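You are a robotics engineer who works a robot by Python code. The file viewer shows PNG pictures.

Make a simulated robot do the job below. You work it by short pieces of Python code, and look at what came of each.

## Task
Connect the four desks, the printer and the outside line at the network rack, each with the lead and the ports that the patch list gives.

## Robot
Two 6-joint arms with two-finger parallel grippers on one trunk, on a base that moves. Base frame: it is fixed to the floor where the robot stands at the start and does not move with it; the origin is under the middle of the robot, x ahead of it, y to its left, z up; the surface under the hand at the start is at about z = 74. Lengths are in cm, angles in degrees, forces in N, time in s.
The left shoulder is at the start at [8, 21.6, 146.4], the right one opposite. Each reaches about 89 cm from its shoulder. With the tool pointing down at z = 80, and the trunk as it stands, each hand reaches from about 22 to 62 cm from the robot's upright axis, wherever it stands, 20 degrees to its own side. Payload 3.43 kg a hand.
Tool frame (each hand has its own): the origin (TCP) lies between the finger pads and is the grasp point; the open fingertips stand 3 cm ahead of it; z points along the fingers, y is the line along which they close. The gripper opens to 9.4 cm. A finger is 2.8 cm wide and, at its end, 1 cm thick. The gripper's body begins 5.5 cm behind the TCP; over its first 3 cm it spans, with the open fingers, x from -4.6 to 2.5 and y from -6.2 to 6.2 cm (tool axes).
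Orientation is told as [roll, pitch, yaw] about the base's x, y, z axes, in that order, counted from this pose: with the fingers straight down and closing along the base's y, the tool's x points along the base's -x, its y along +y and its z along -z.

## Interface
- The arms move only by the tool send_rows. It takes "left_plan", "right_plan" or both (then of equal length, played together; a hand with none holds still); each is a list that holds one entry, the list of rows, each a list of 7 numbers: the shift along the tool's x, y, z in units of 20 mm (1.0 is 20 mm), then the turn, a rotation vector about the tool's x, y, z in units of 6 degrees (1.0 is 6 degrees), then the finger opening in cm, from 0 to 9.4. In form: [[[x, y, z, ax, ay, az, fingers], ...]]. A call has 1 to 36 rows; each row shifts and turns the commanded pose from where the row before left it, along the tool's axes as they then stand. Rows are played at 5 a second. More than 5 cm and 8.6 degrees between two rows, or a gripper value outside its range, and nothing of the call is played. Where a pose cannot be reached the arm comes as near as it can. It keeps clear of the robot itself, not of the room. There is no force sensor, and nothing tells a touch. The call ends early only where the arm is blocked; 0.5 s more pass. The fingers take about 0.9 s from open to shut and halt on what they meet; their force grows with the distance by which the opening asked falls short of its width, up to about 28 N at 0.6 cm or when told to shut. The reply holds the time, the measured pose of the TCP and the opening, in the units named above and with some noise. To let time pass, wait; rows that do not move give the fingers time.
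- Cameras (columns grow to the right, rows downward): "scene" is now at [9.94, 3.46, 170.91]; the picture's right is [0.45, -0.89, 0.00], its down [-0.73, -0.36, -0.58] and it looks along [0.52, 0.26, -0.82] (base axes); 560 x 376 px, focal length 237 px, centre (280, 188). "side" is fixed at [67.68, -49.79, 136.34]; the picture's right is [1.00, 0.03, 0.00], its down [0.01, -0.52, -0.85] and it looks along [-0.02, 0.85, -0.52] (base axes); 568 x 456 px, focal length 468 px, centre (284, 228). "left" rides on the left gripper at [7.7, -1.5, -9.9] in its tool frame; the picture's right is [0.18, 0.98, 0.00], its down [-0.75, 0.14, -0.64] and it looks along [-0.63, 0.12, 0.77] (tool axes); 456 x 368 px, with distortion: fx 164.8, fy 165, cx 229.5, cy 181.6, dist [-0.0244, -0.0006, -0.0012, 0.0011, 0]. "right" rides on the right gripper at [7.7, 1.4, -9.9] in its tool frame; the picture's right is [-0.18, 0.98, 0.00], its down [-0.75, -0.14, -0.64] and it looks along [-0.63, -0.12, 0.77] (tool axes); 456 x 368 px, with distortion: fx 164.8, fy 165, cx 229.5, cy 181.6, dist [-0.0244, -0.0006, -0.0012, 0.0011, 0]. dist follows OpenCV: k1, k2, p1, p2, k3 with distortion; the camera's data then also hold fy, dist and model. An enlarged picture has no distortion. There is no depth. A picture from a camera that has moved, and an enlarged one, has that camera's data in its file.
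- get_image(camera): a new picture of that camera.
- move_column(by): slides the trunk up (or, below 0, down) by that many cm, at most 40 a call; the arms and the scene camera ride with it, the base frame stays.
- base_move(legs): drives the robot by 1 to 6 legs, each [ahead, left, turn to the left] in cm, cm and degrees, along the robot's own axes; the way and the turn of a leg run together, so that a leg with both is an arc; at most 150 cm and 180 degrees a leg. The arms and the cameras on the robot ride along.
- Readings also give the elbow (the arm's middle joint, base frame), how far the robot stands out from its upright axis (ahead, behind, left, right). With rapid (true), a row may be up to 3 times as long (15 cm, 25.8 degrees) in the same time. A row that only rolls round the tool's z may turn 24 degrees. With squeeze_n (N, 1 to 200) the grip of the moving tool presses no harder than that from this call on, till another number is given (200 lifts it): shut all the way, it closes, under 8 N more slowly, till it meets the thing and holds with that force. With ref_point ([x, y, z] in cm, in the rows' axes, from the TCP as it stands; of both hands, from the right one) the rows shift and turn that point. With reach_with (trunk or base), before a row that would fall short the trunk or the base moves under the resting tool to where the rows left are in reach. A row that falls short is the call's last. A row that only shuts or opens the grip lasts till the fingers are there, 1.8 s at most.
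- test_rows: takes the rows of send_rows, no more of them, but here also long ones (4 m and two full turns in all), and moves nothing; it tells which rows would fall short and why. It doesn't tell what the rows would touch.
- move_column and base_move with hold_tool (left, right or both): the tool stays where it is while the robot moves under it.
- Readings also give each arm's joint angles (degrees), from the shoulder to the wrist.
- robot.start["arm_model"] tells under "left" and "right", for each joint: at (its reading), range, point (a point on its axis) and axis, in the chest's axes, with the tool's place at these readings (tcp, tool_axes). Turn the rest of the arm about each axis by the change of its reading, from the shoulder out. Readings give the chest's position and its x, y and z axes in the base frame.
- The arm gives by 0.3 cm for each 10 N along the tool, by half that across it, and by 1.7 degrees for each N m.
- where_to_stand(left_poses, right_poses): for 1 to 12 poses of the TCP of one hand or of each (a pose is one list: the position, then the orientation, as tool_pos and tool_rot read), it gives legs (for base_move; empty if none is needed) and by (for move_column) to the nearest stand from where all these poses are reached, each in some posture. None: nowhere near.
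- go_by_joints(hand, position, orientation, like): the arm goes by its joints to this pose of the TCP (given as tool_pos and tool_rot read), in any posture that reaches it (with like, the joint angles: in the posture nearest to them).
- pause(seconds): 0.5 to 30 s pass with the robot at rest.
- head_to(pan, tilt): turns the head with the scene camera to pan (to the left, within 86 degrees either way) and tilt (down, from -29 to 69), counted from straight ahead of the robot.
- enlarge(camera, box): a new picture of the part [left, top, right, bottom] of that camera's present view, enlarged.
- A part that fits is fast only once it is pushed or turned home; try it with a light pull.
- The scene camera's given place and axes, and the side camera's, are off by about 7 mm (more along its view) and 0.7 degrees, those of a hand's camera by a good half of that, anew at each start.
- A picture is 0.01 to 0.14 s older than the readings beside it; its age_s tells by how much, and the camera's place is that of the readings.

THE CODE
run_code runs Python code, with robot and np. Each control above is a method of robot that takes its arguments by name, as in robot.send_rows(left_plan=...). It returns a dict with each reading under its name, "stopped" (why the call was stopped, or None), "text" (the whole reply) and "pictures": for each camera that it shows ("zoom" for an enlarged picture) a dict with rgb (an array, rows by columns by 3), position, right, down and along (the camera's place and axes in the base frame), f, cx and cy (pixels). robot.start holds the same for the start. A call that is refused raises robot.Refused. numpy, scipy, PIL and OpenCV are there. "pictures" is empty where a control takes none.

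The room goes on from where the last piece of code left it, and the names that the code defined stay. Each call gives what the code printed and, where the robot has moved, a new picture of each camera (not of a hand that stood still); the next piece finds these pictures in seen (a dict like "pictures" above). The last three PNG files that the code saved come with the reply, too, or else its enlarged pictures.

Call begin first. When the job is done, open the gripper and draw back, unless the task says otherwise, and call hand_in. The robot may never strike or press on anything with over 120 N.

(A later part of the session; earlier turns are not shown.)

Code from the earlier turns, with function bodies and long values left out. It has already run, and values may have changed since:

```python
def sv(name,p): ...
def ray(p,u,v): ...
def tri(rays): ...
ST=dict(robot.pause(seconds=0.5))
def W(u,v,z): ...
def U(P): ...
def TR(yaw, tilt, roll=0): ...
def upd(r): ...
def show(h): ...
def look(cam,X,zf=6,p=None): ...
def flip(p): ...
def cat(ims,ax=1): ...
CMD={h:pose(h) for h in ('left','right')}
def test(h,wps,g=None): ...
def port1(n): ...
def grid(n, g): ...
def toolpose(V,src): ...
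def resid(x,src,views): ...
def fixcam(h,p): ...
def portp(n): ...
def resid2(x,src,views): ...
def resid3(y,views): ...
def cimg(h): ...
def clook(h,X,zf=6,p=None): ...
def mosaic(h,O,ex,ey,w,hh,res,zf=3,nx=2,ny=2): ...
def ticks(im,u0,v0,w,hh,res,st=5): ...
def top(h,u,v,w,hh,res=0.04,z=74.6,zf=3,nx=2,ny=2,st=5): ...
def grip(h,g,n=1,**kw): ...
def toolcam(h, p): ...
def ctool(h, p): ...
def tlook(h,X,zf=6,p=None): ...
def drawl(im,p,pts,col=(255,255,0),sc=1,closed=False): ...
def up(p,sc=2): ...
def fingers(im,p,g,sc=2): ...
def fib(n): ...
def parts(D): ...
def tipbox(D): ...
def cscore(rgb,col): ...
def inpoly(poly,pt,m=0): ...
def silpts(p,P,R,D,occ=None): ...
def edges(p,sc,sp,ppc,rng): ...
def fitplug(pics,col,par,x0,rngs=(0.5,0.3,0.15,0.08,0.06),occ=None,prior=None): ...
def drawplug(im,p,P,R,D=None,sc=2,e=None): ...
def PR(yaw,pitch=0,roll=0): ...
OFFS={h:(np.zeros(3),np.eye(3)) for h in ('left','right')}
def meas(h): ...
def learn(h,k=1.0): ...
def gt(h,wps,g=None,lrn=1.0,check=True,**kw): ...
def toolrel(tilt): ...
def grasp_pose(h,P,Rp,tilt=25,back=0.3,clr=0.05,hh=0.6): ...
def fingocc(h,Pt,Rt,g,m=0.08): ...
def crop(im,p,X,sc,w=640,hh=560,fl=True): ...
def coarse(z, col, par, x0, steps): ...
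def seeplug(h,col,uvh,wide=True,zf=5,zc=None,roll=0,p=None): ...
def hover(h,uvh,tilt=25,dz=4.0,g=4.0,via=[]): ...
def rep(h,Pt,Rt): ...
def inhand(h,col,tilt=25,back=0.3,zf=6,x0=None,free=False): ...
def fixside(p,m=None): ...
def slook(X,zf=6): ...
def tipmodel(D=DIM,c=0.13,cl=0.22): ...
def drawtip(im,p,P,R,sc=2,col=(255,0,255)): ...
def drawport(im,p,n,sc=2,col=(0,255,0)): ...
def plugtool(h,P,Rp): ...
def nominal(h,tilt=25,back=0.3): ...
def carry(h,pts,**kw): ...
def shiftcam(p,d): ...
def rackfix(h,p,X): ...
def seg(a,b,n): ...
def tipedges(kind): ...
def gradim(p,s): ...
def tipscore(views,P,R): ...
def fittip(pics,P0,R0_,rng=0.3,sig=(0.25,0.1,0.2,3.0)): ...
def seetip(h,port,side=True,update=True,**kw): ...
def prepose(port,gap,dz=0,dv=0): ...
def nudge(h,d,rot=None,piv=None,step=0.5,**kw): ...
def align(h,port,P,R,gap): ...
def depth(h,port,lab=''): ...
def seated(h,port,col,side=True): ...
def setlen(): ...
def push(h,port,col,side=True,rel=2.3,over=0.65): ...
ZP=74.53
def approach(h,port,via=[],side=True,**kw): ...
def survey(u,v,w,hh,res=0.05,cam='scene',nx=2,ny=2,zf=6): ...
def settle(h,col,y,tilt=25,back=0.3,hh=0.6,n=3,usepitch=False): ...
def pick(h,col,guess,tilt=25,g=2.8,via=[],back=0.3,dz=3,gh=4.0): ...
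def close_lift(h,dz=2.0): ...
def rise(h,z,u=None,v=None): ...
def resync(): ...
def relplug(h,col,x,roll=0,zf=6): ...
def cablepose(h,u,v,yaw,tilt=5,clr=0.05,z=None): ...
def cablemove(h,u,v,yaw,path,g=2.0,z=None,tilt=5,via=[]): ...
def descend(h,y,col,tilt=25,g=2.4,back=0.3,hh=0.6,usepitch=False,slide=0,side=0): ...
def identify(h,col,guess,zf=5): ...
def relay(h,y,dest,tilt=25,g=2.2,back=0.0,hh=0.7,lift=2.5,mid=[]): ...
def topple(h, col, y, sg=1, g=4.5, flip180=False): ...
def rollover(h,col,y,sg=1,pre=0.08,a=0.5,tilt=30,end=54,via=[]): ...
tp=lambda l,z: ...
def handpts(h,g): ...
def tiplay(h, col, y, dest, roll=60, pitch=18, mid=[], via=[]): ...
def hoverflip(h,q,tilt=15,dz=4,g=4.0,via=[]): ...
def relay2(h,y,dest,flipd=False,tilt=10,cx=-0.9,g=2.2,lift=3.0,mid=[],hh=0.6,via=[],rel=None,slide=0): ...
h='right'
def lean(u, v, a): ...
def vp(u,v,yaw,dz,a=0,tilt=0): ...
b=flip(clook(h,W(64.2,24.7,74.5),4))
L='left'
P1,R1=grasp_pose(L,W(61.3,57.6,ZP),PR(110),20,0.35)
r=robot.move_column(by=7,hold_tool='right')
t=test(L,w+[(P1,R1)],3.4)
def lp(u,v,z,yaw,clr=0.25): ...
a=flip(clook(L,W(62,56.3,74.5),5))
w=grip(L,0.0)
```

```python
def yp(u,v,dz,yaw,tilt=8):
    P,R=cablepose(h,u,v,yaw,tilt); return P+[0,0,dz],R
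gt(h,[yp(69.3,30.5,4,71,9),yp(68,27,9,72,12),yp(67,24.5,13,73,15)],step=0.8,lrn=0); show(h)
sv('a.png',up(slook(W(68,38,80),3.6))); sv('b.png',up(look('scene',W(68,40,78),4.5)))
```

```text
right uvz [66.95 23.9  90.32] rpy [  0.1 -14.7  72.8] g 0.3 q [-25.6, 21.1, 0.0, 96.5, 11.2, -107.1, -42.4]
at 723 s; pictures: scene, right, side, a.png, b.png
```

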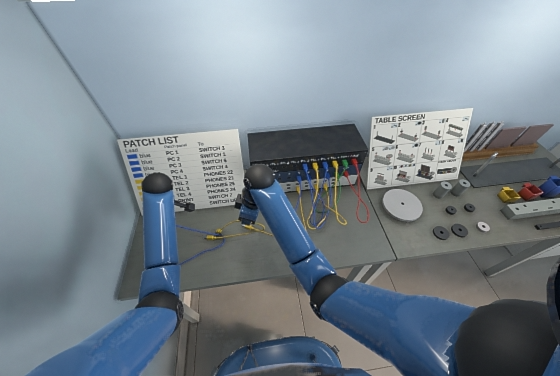

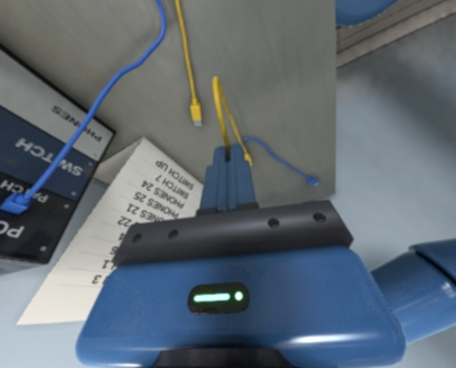

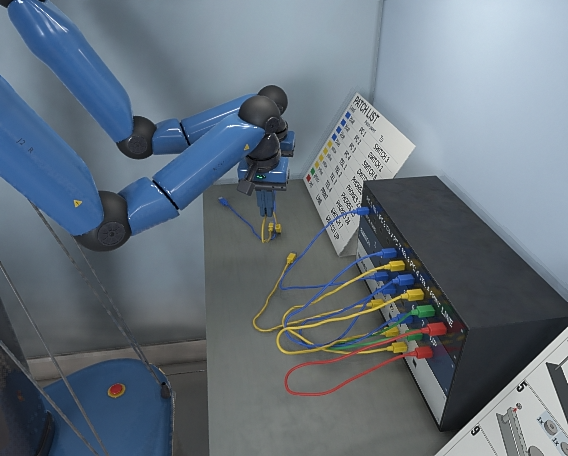

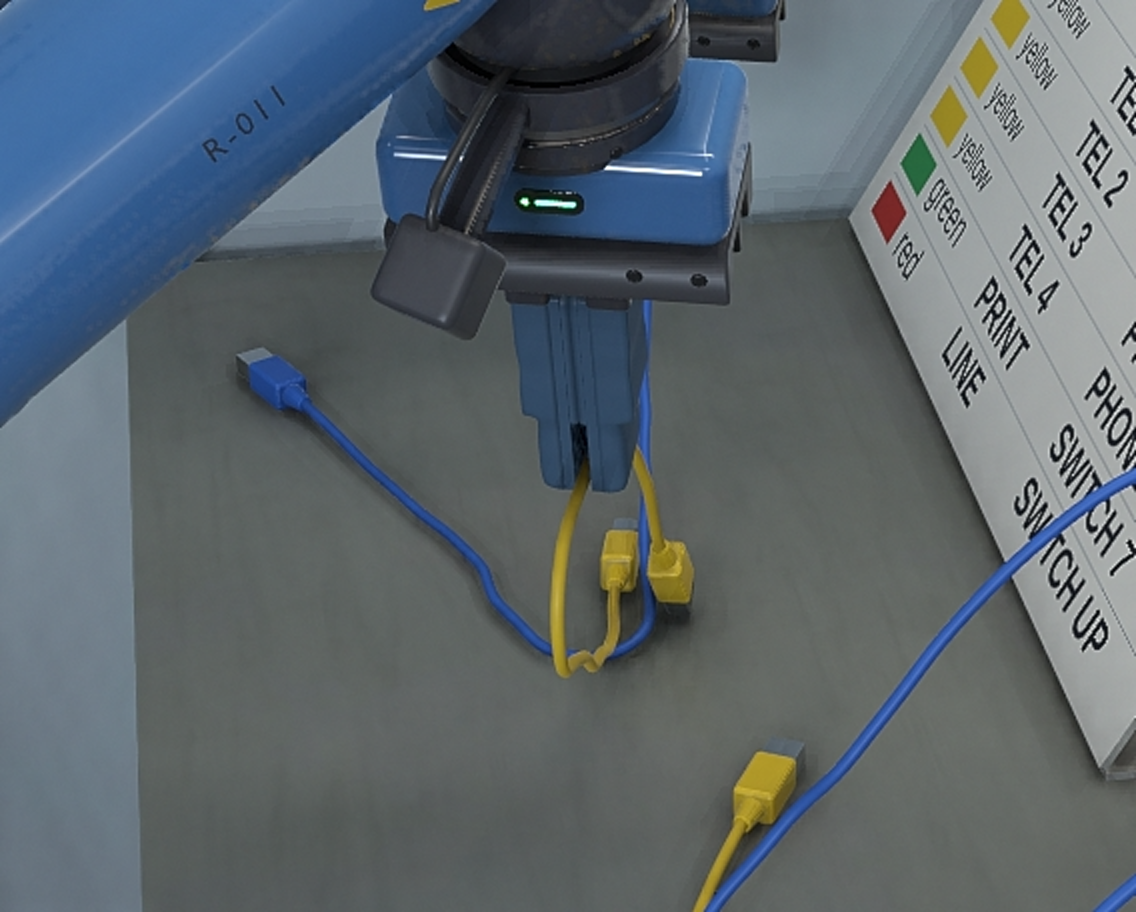

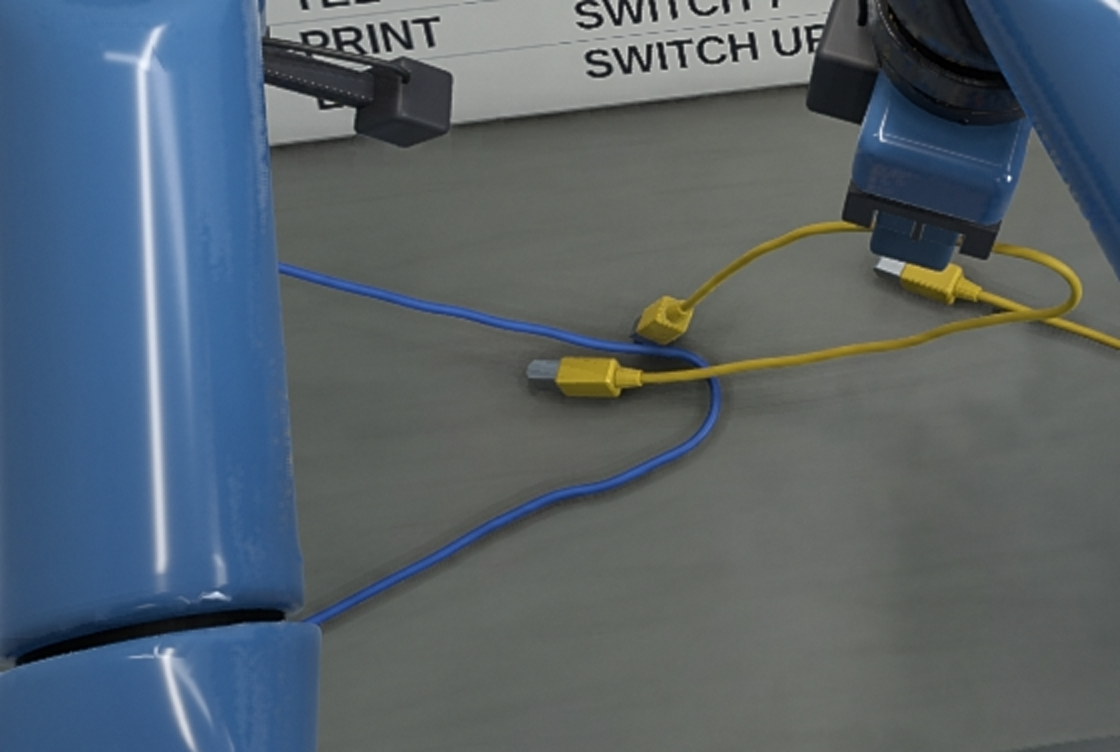

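```python
gt(h,[yp(66.5,24,17,74,22),yp(66,23,21,75,30)],step=0.8,lrn=0); show(h)
a=look('scene',W(68,36,78),4.5)['rgb']; a2=slook(W(68,34,82),3.6)['rgb']
gt(h,[yp(63,17,21,75,32),yp(61,14,20,75,32)],step=0.8,lrn=0); show(h)
upd(robot.pause(seconds=1.0))
b=look('scene',W(64,26,78),4.5)['rgb']; b2=slook(W(64,24,82),3.6)['rgb']
sv('a.png',cat([a,b])); sv('b.png',cat([a2,b2]))
```

```text
right uvz [65.76 21.89 98.48] rpy [  0.3 -29.8  74.7] g 0.3 q [-18.3, 18.9, 0.0, 112.3, 26.5, -111.4, -41.8]
Traceback (most recent call last):
  File "code138", line 3, in <module>
    gt(h,[yp(63,17,21,75,32),yp(61,14,20,75,32)],step=0.8,lrn=0); show(h)
    ~~^^^^^^^^^^^^^^^^^^^^^^^^^^^^^^^^^^^^^^^^^^^^^^^^^^^^^^^^^^
  File "code23", line 16, in gt
    (go if check else mv)(h,w,g,quiet=True,**kw)
    ~~~~~~~~~~~~~~~~~~~~~^^^^^^^^^^^^^^^^^^^^^^^
  File "code9", line 5, in go
    if 'every row is in reach' not in t['text']: raise NoGo(t['text'])
                                                 ^^^^^^^^^^^^^^^^^^^^^
NoGo: right hand would fall short: row 3 (row 3: joint 5 at its end (1 is at the shoulder); short by 1.3 cm and 0.0 degrees; the last pose is in reach with the trunk moved by 5.0 cm; with reach_with the robot looks for a place from which the rows are in reach)
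at 726 s; pictures: scene, right, side, 2120_zoom.png, 2121_zoom.png
```

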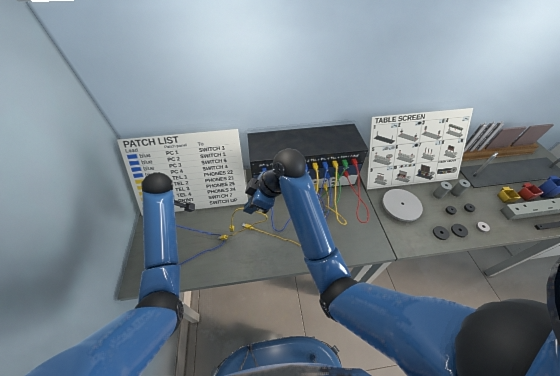

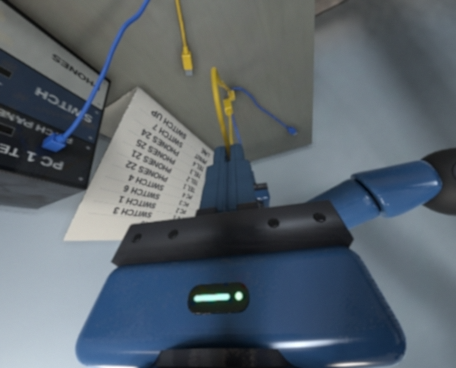

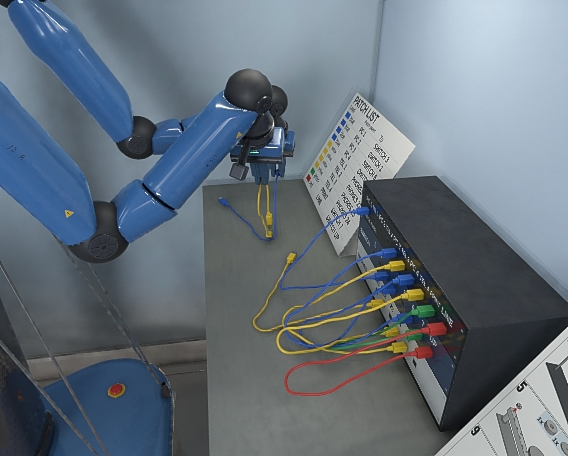

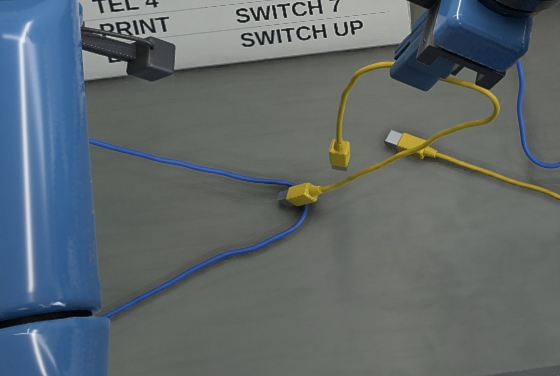

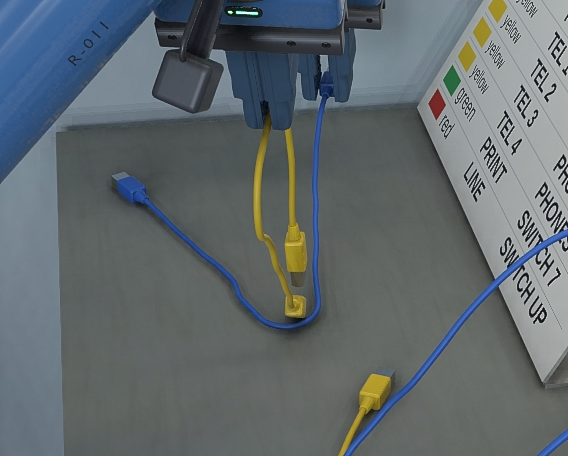

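```python
r=robot.move_column(by=6,hold_tool='left'); upd(r); resync(); show(h); show(L)
gt(h,[yp(64,21,25,80,30),yp(62.5,19,24,85,30)],step=0.8,lrn=0); show(h)
upd(robot.pause(seconds=1.5))
b=look('scene',W(63,28,80),4.5)['rgb']; b2=slook(W(63,26,84),3.6)['rgb']
sv('a.png',b); sv('b.png',b2)
```

```text
right uvz [ 65.83  22.   104.35] rpy [  0.3 -29.8  74.7] g 0.3 q [-18.4, 18.8, 0.0, 112.2, 26.3, -111.2, -41.8]
left uvz [73.44 53.08 85.47] rpy [ -0.1 -19.9  71.9] g 1.29 q [5.2, 20.3, 0.0, 76.6, -18.1, -88.5, 65.3]
right uvz [ 62.69  17.47 101.39] rpy [ -0.3 -30.   85.2] g 0.32 q [-12.4, 12.6, 0.0, 115.1, 31.3, -114.0, -55.8]
at 731 s; pictures: scene, right, side, a.png, b.png
```

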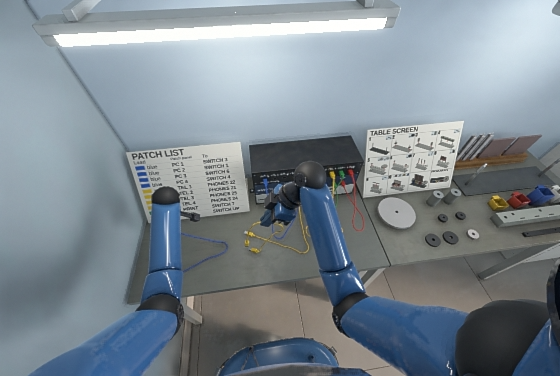

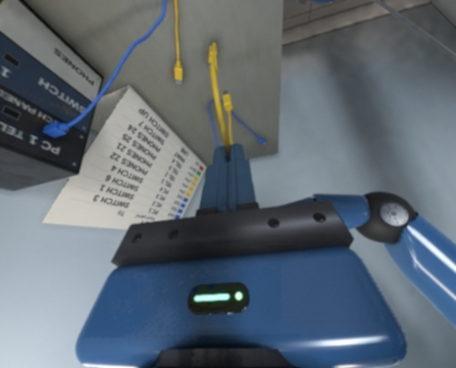

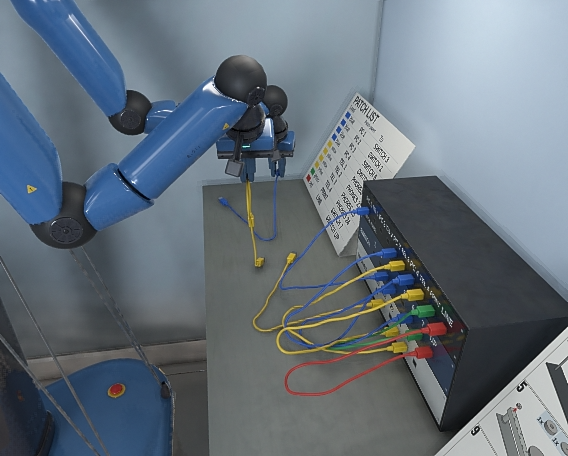

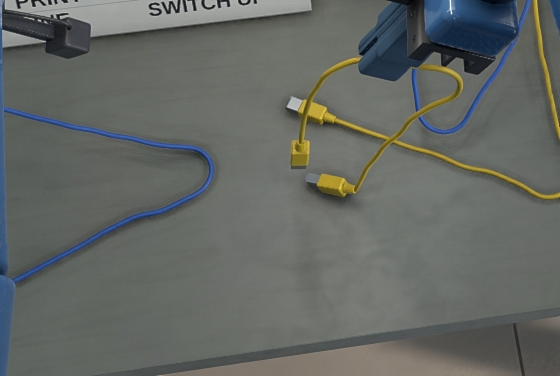

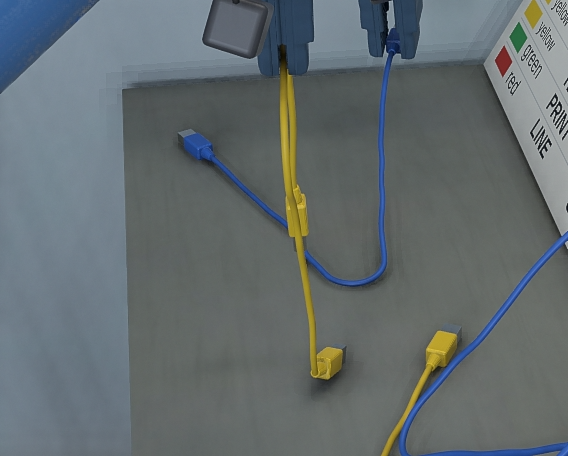

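```python
a=slook(W(64.7,25.5,74.6),14)['rgb']; b=look('scene',W(64.7,25.5,76),10)['rgb']
c=flip(clook(h,W(64.7,25.5,74.6),6)); d=slook(W(62.5,26,85),14)['rgb']
sv('a.png',cat([cat([a[:376],b]),cat([d[:373],np.pad(c,((0,0),(0,104),(0,0)))])],0))
```

```text
at 731 s; pictures: a.png
```

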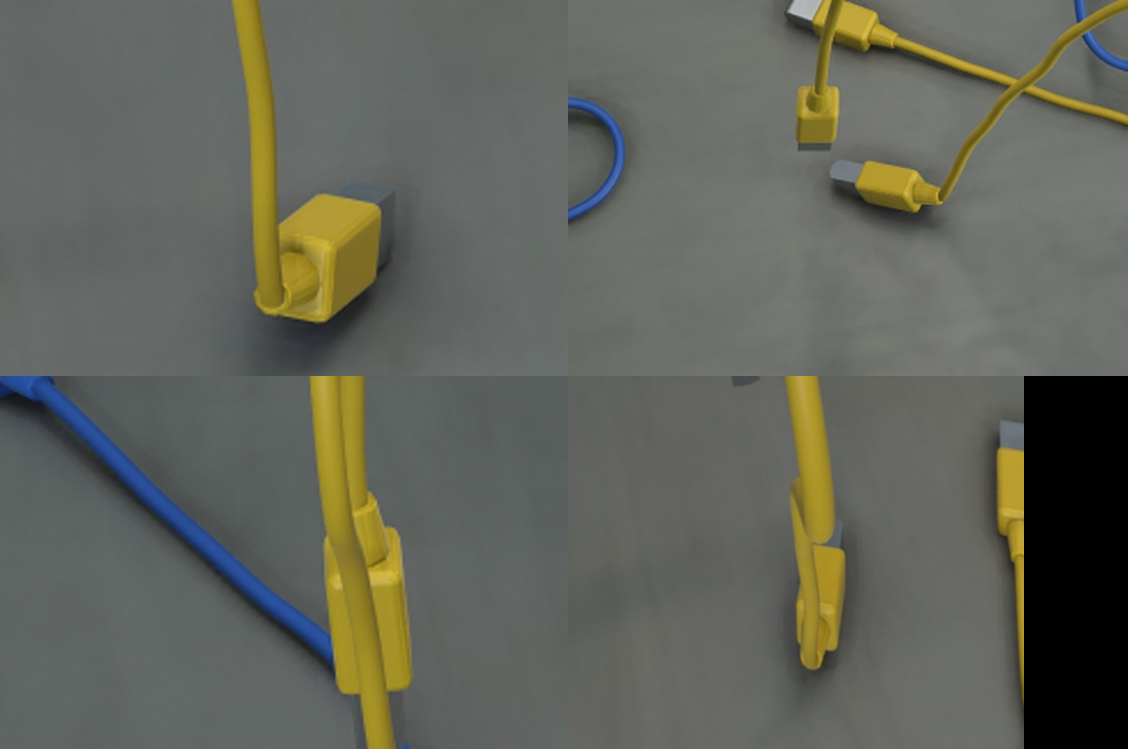

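```python
gt(L,[lp(68,57,ZP+6,92),lp(62.6,57.4,ZP+2.5,108),lp(62.4,57.5,ZP+0.8,109)],step=1.0,lrn=0.6)
gt(L,[lp(62.4,57.5,ZP+0.03,109)],step=0.5,lrn=0)
upd(robot.pause(seconds=0.8)); grip(L,2.6)
gt(L,[lp(62.4,57.5,ZP+4,109)],step=1.0,lrn=0)
a=flip(clook(L,W(61,55,74.5),3))
gt(L,[(W(61,55,92),TR(55,22)),(W(60,55,96),TR(-25,30))],g=9.0,lrn=0); show(L)
sv('a.png',a)
```

```text
left uvz [60.07 55.39 96.01] rpy [ -0.1 -30.1 -24.7] g 8.97 q [32.9, -0.8, 0.0, 120.8, 26.0, -101.7, -48.7]
at 742 s; pictures: scene, left, side, a.png
```

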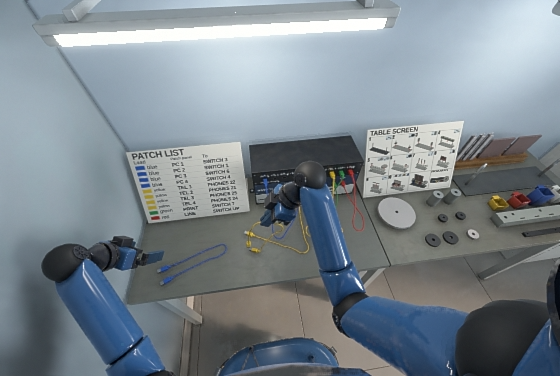

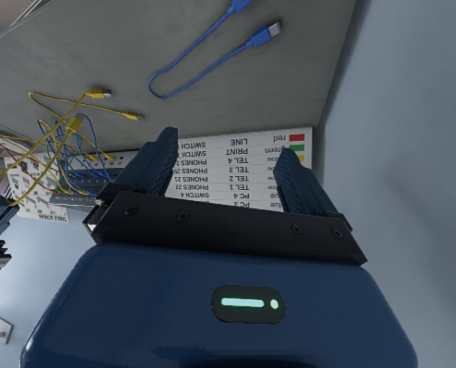

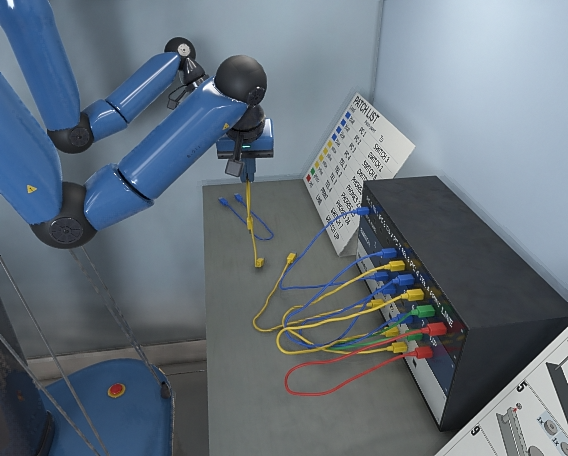

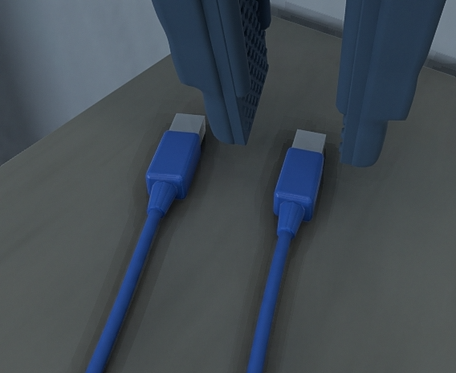

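```python
r=robot.move_column(by=7); upd(r); resync(); show(h)
upd(robot.pause(seconds=3.0))
def views(X,zf=1.0):
    a=slook(X,6*zf)['rgb']; b=look('scene',X,8*zf)['rgb']; c=clook(L,X,4*zf)['rgb']
    return cat([a[40:413,56:512],b[:373,52:508],c[::-1,::-1]])
sv('a.png',views(W(62.5,23,85)))
```

```text
right uvz [ 62.65  17.51 108.36] rpy [ -0.2 -30.   85.1] g 0.32 q [-12.5, 12.5, 0.0, 115.0, 31.2, -113.8, -55.8]
at 747 s; pictures: scene, right, left, side, a.png
```

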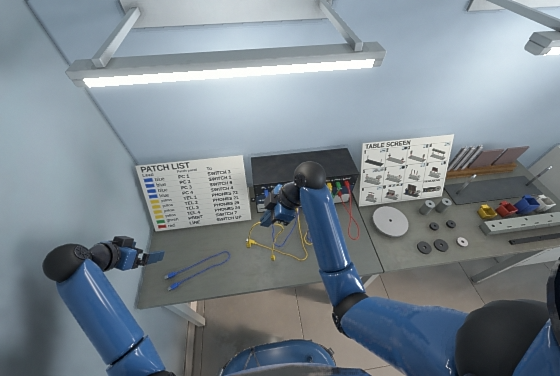

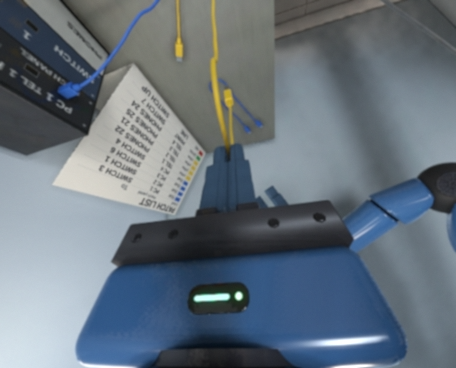

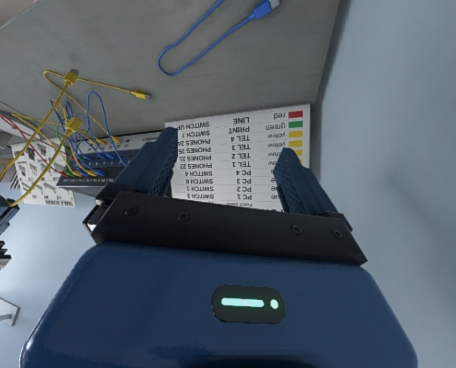

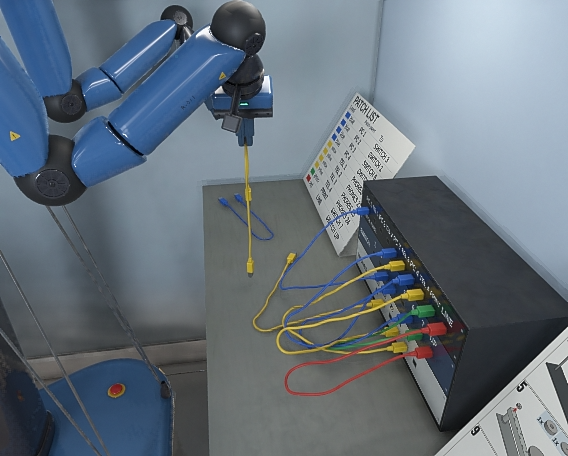

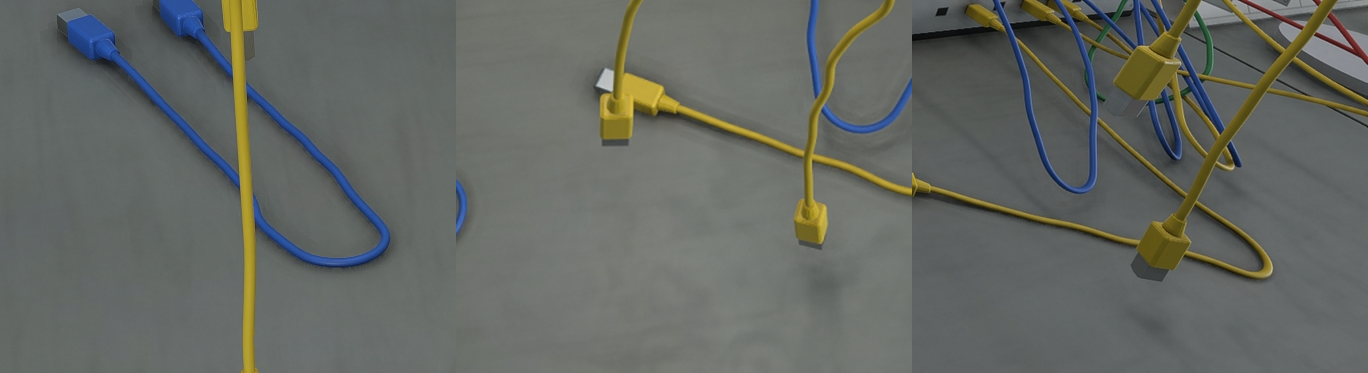

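```python
import cv2
def ytip(X):
    a=slook(X,12); b=look('scene',X,12)
    return a,b
a,b=ytip(W(62.7,17,80)); c,d=ytip(W(62.7,26,91))
sv('a.png',cat([cat([a['rgb'],np.pad(b['rgb'],((0,80),(0,0),(0,0)))]),cat([c['rgb'],np.pad(d['rgb'],((0,80),(0,0),(0,0)))])],0))
```

```text
at 747 s; pictures: a.png
```

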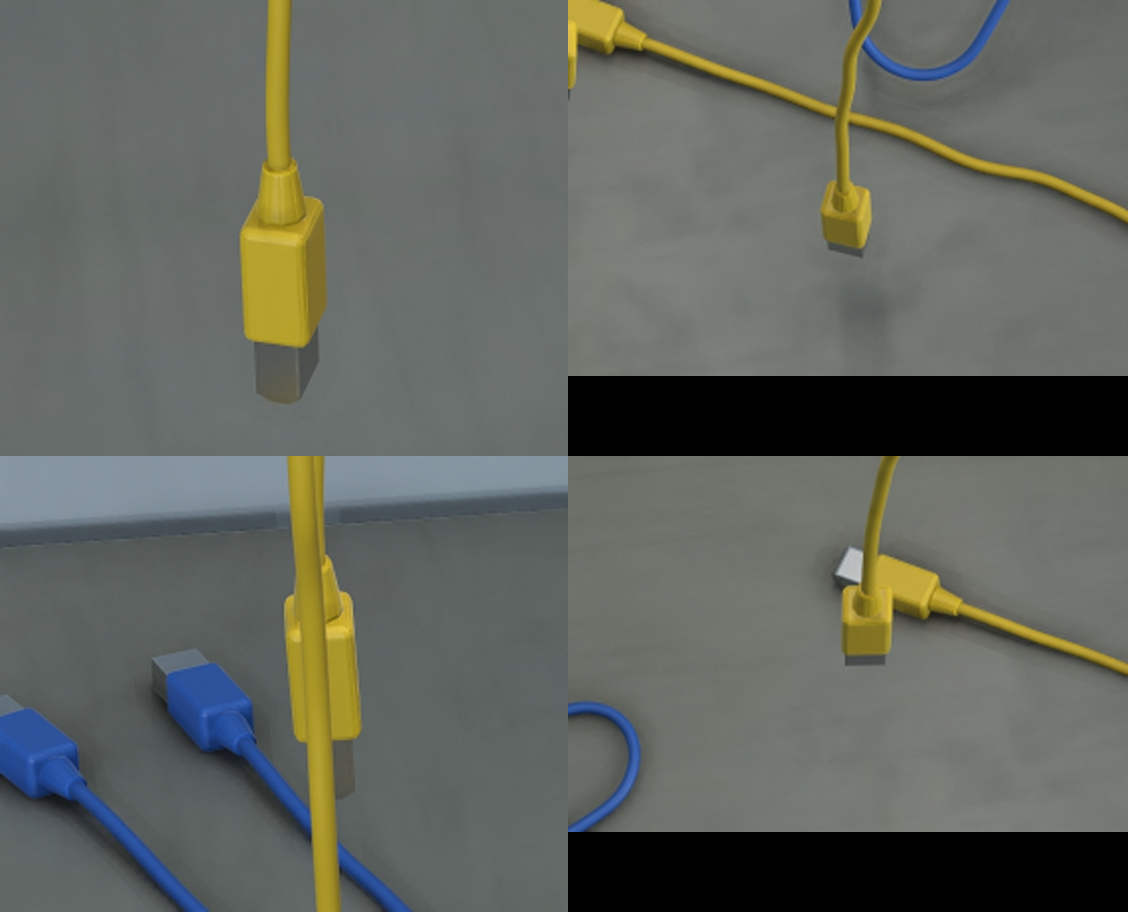

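```python
X2,e2=tri([ray(a,287,386),ray(b,848-568,246)]); X1,e1=tri([ray(c,334,786-456),ray(d,865-568,657-456)])
print(U(X2),e2,U(X1),e1)
P,R=CMD[h]; pin=U(P-OFFS[h][0]-cablepose(h,0,0,85,30)[0]); print('pinch',pin)
```

```text
[62.44 17.22 76.38] [0.16, 0.16] [63.41 25.71 88.9 ] [0.12, 0.12]
pinch [62.6  18.98 31.11]
at 747 s; pictures: none, as the robot has not moved
```

```python
gt(h,[yp(65,24,31,85,30),yp(67.3,29.5,30.5,85,30)],step=0.5,lrn=0)
upd(robot.pause(seconds=3.0))
v0=views(W(66,27,77),1.6)
gt(h,[yp(67.3,29.5,29,85,30),yp(65,28,27.5,85,30)],step=0.4,lrn=0)
v1=views(W(66,27,77),1.6)
sv('a.png',cat([v0,v1],0))
```

```text
at 758 s; pictures: scene, right, side, a.png
```

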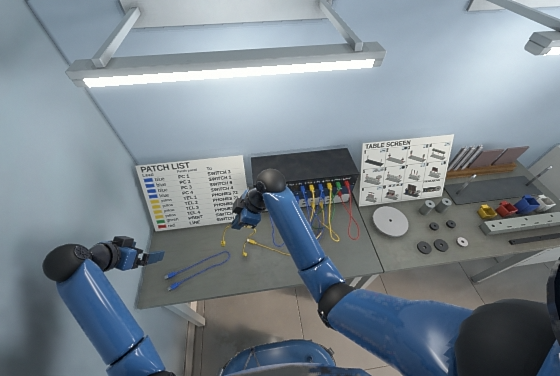

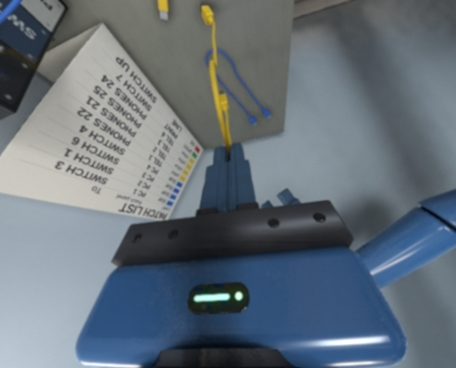

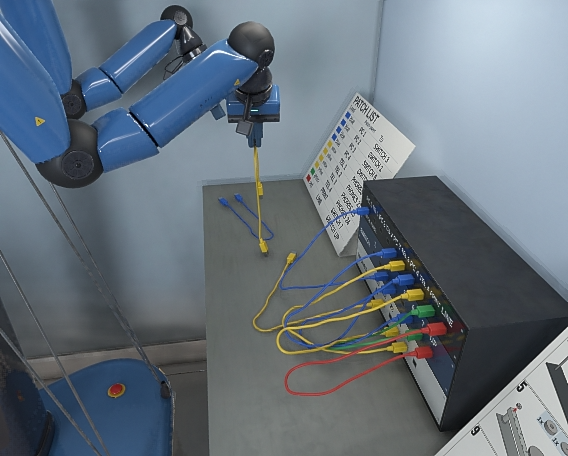

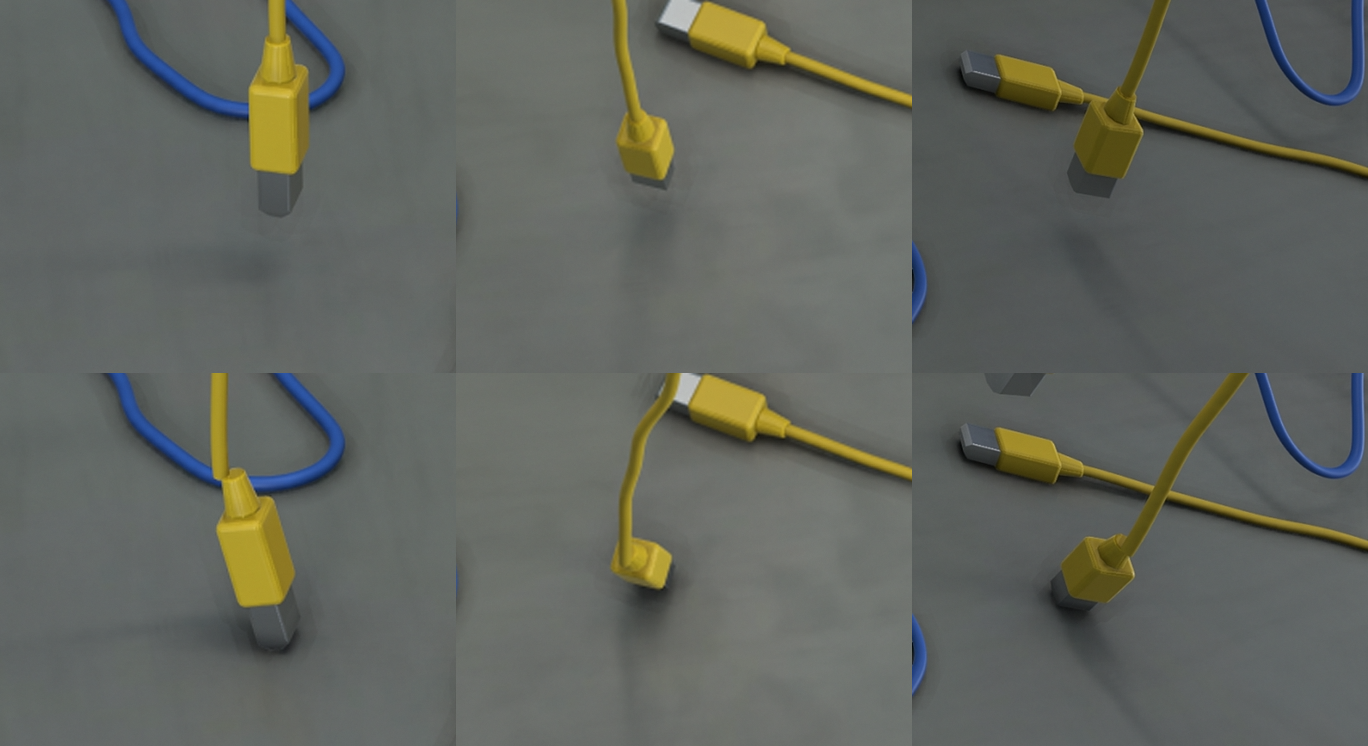

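```python
gt(h,[yp(62.5,26.5,25.5,85,30)],step=0.4,lrn=0)
v0=views(W(65,27,76),1.6)
gt(h,[yp(60.8,25.5,22.5,85,28)],step=0.4,lrn=0)
v1=views(W(65,27,76),1.6)
sv('a.png',cat([v0,v1],0))
```

```text
at 763 s; pictures: scene, right, side, a.png
```

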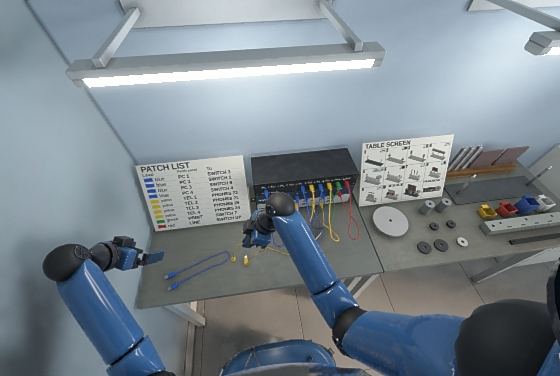

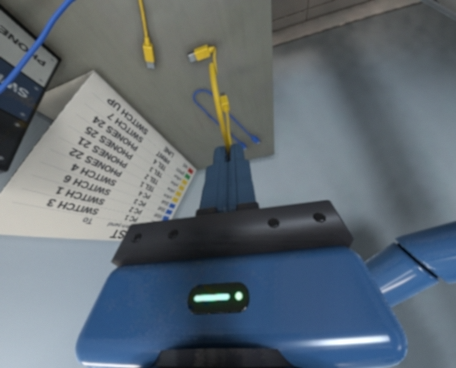

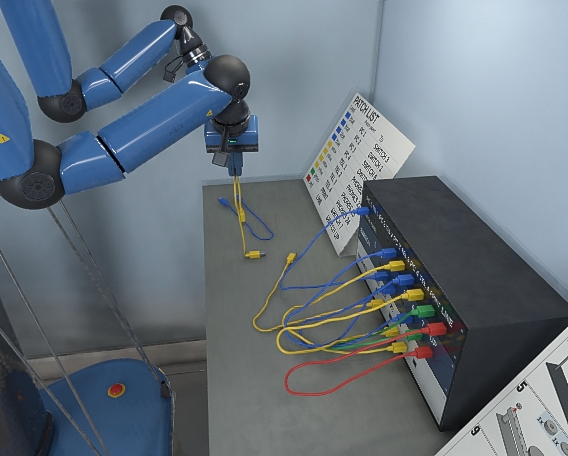

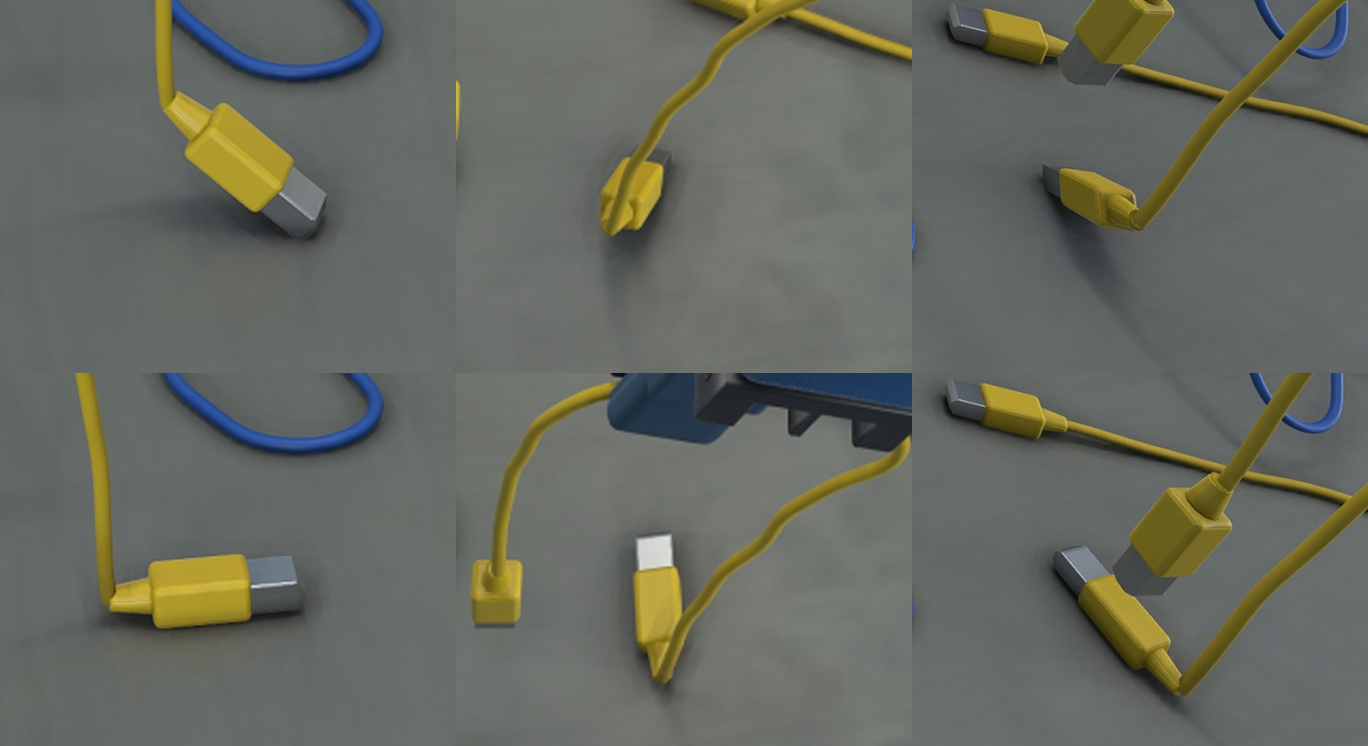

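```python
gt(h,[yp(62.3,26,18,85,28),yp(62.3,26,16.4,85,28),yp(60.5,25,14.8,85,28)],step=0.4,lrn=0)
v0=views(W(62,31,76),1.4)
gt(h,[yp(58.5,23.5,12.5,85,26),yp(56.8,21.5,9.5,85,22)],step=0.4,lrn=0)
v1=views(W(61,30,76),1.4)
sv('a.png',cat([v0,v1],0))
```

```text
at 773 s; pictures: scene, right, side, a.png
```

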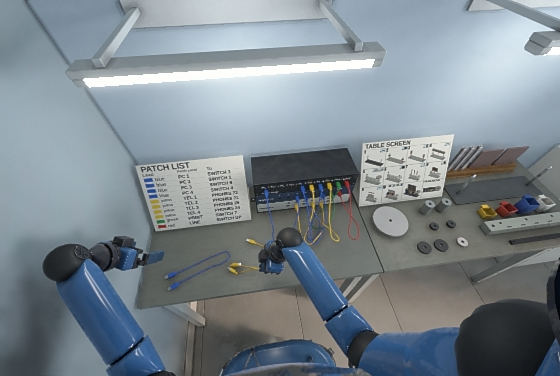

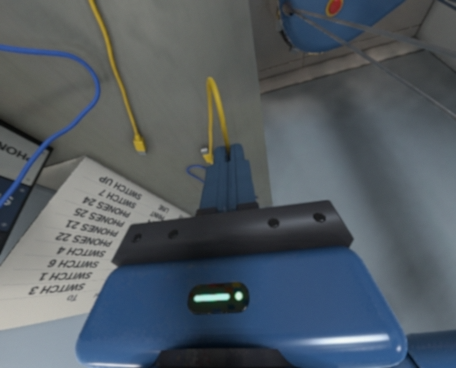

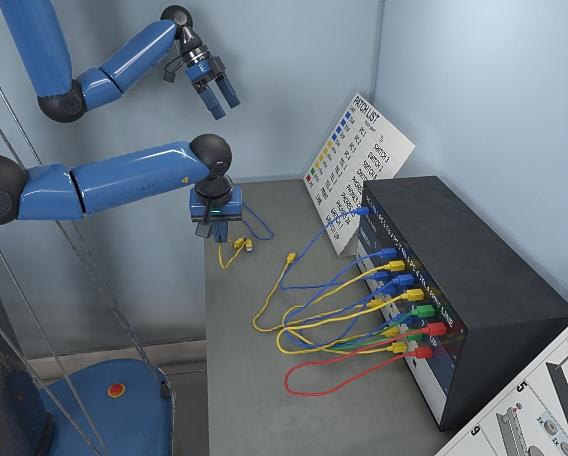

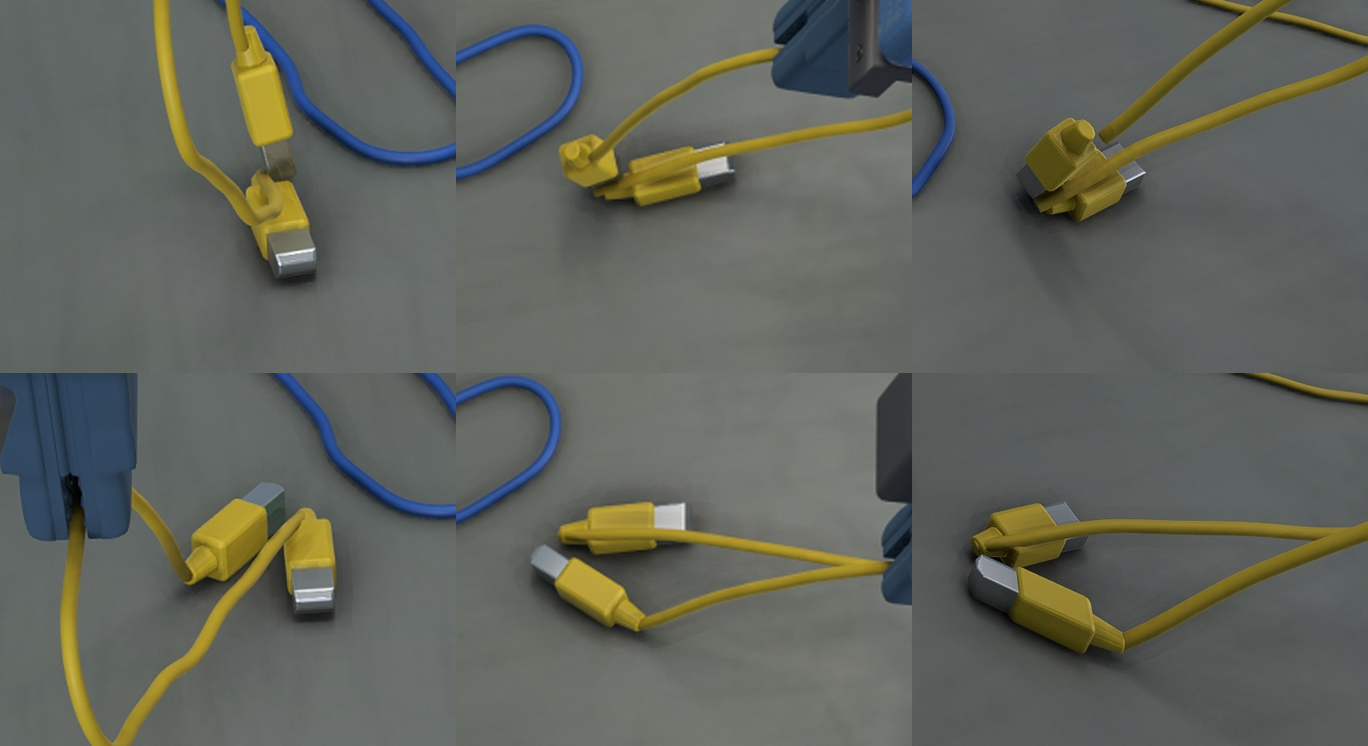

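```python
gt(h,[yp(56.3,18,6.5,85,18),yp(56.0,15.5,5,85,15)],step=0.4,lrn=0)
v0=views(W(61,28,75),1.2)
gt(h,[yp(56.0,12,3,85,12),yp(56.5,9,1.5,84,8)],step=0.4,lrn=0)
v1=views(W(61,26,75),1.2)
sv('a.png',cat([v0,v1],0))
```

```text
at 782 s; pictures: scene, right, side, a.png
```

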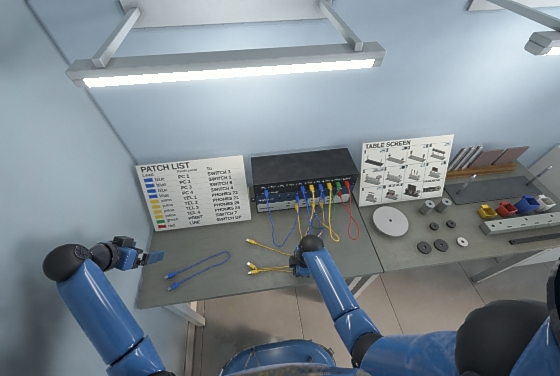

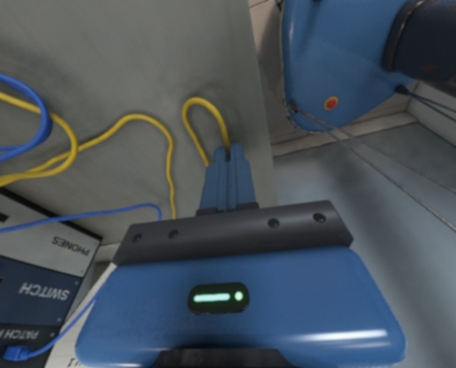

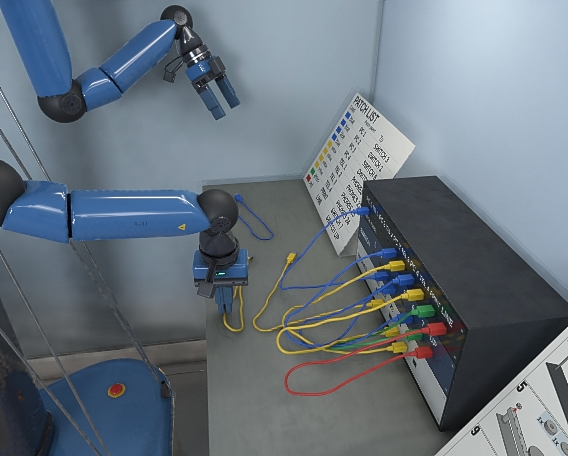

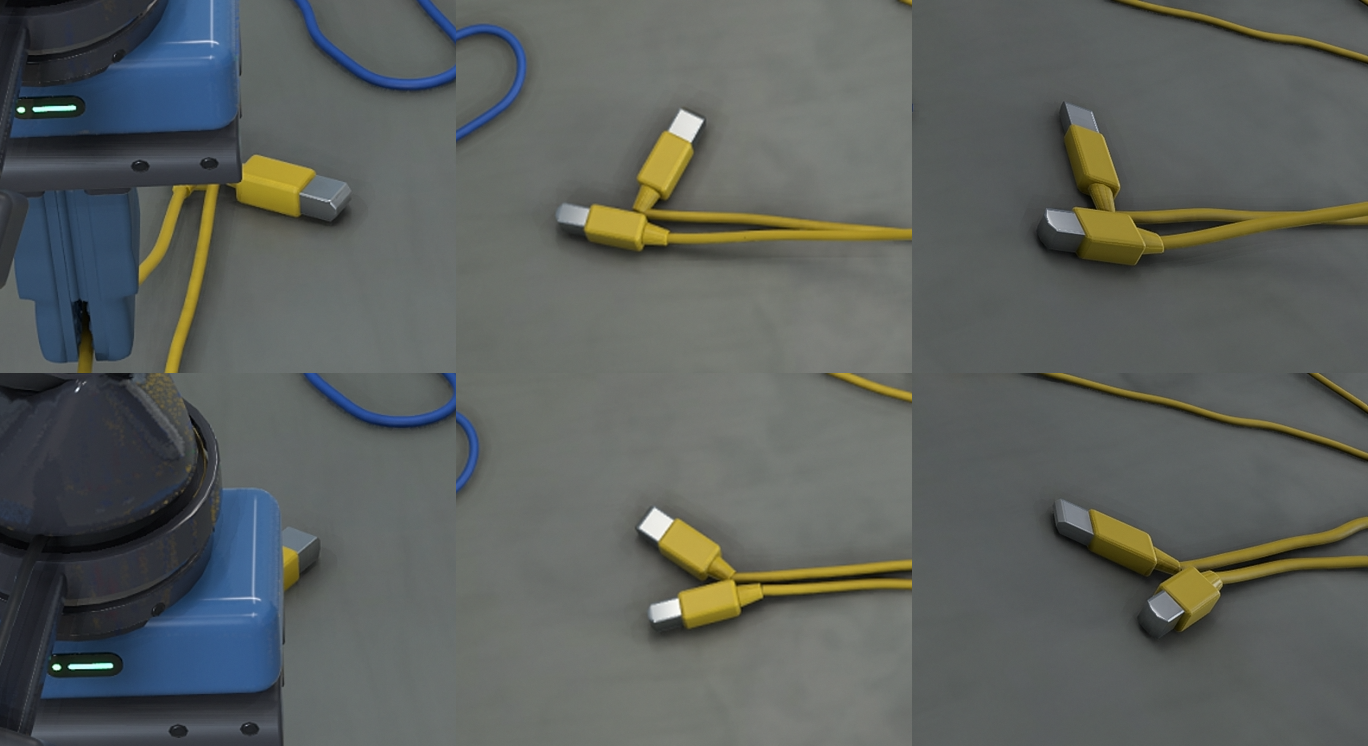

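```python
gt(h,[yp(57,8.5,0.15,84,8)],step=0.4,lrn=0)
grip(h,1.4); gt(h,[yp(57,8.5,5,84,8)],step=1.0,lrn=0)
gt(h,[(W(60,17,92),TR(60,18))],g=7)
r=robot.move_column(by=-8); upd(r); resync(); show(h); show(L)
gt(h,[(W(59,19,84),TR(60,18))],g=7)
im,zs=top(h,62,21,28,20,res=0.03,nx=2,ny=2)
sv('a.png',im)
```

```text
right uvz [60.12 16.7  83.93] rpy [ -0.1 -18.2  60. ] g 6.99 q [-20.2, 0.0, 0.0, 102.7, 11.3, -88.4, -38.2]
left uvz [60.09 55.29 94.89] rpy [ -0.1 -30.2 -24.6] g 8.97 q [32.9, -0.9, 0.0, 120.6, 25.8, -101.4, -48.6]
at 789 s; pictures: scene, right, left, side, a.png
```

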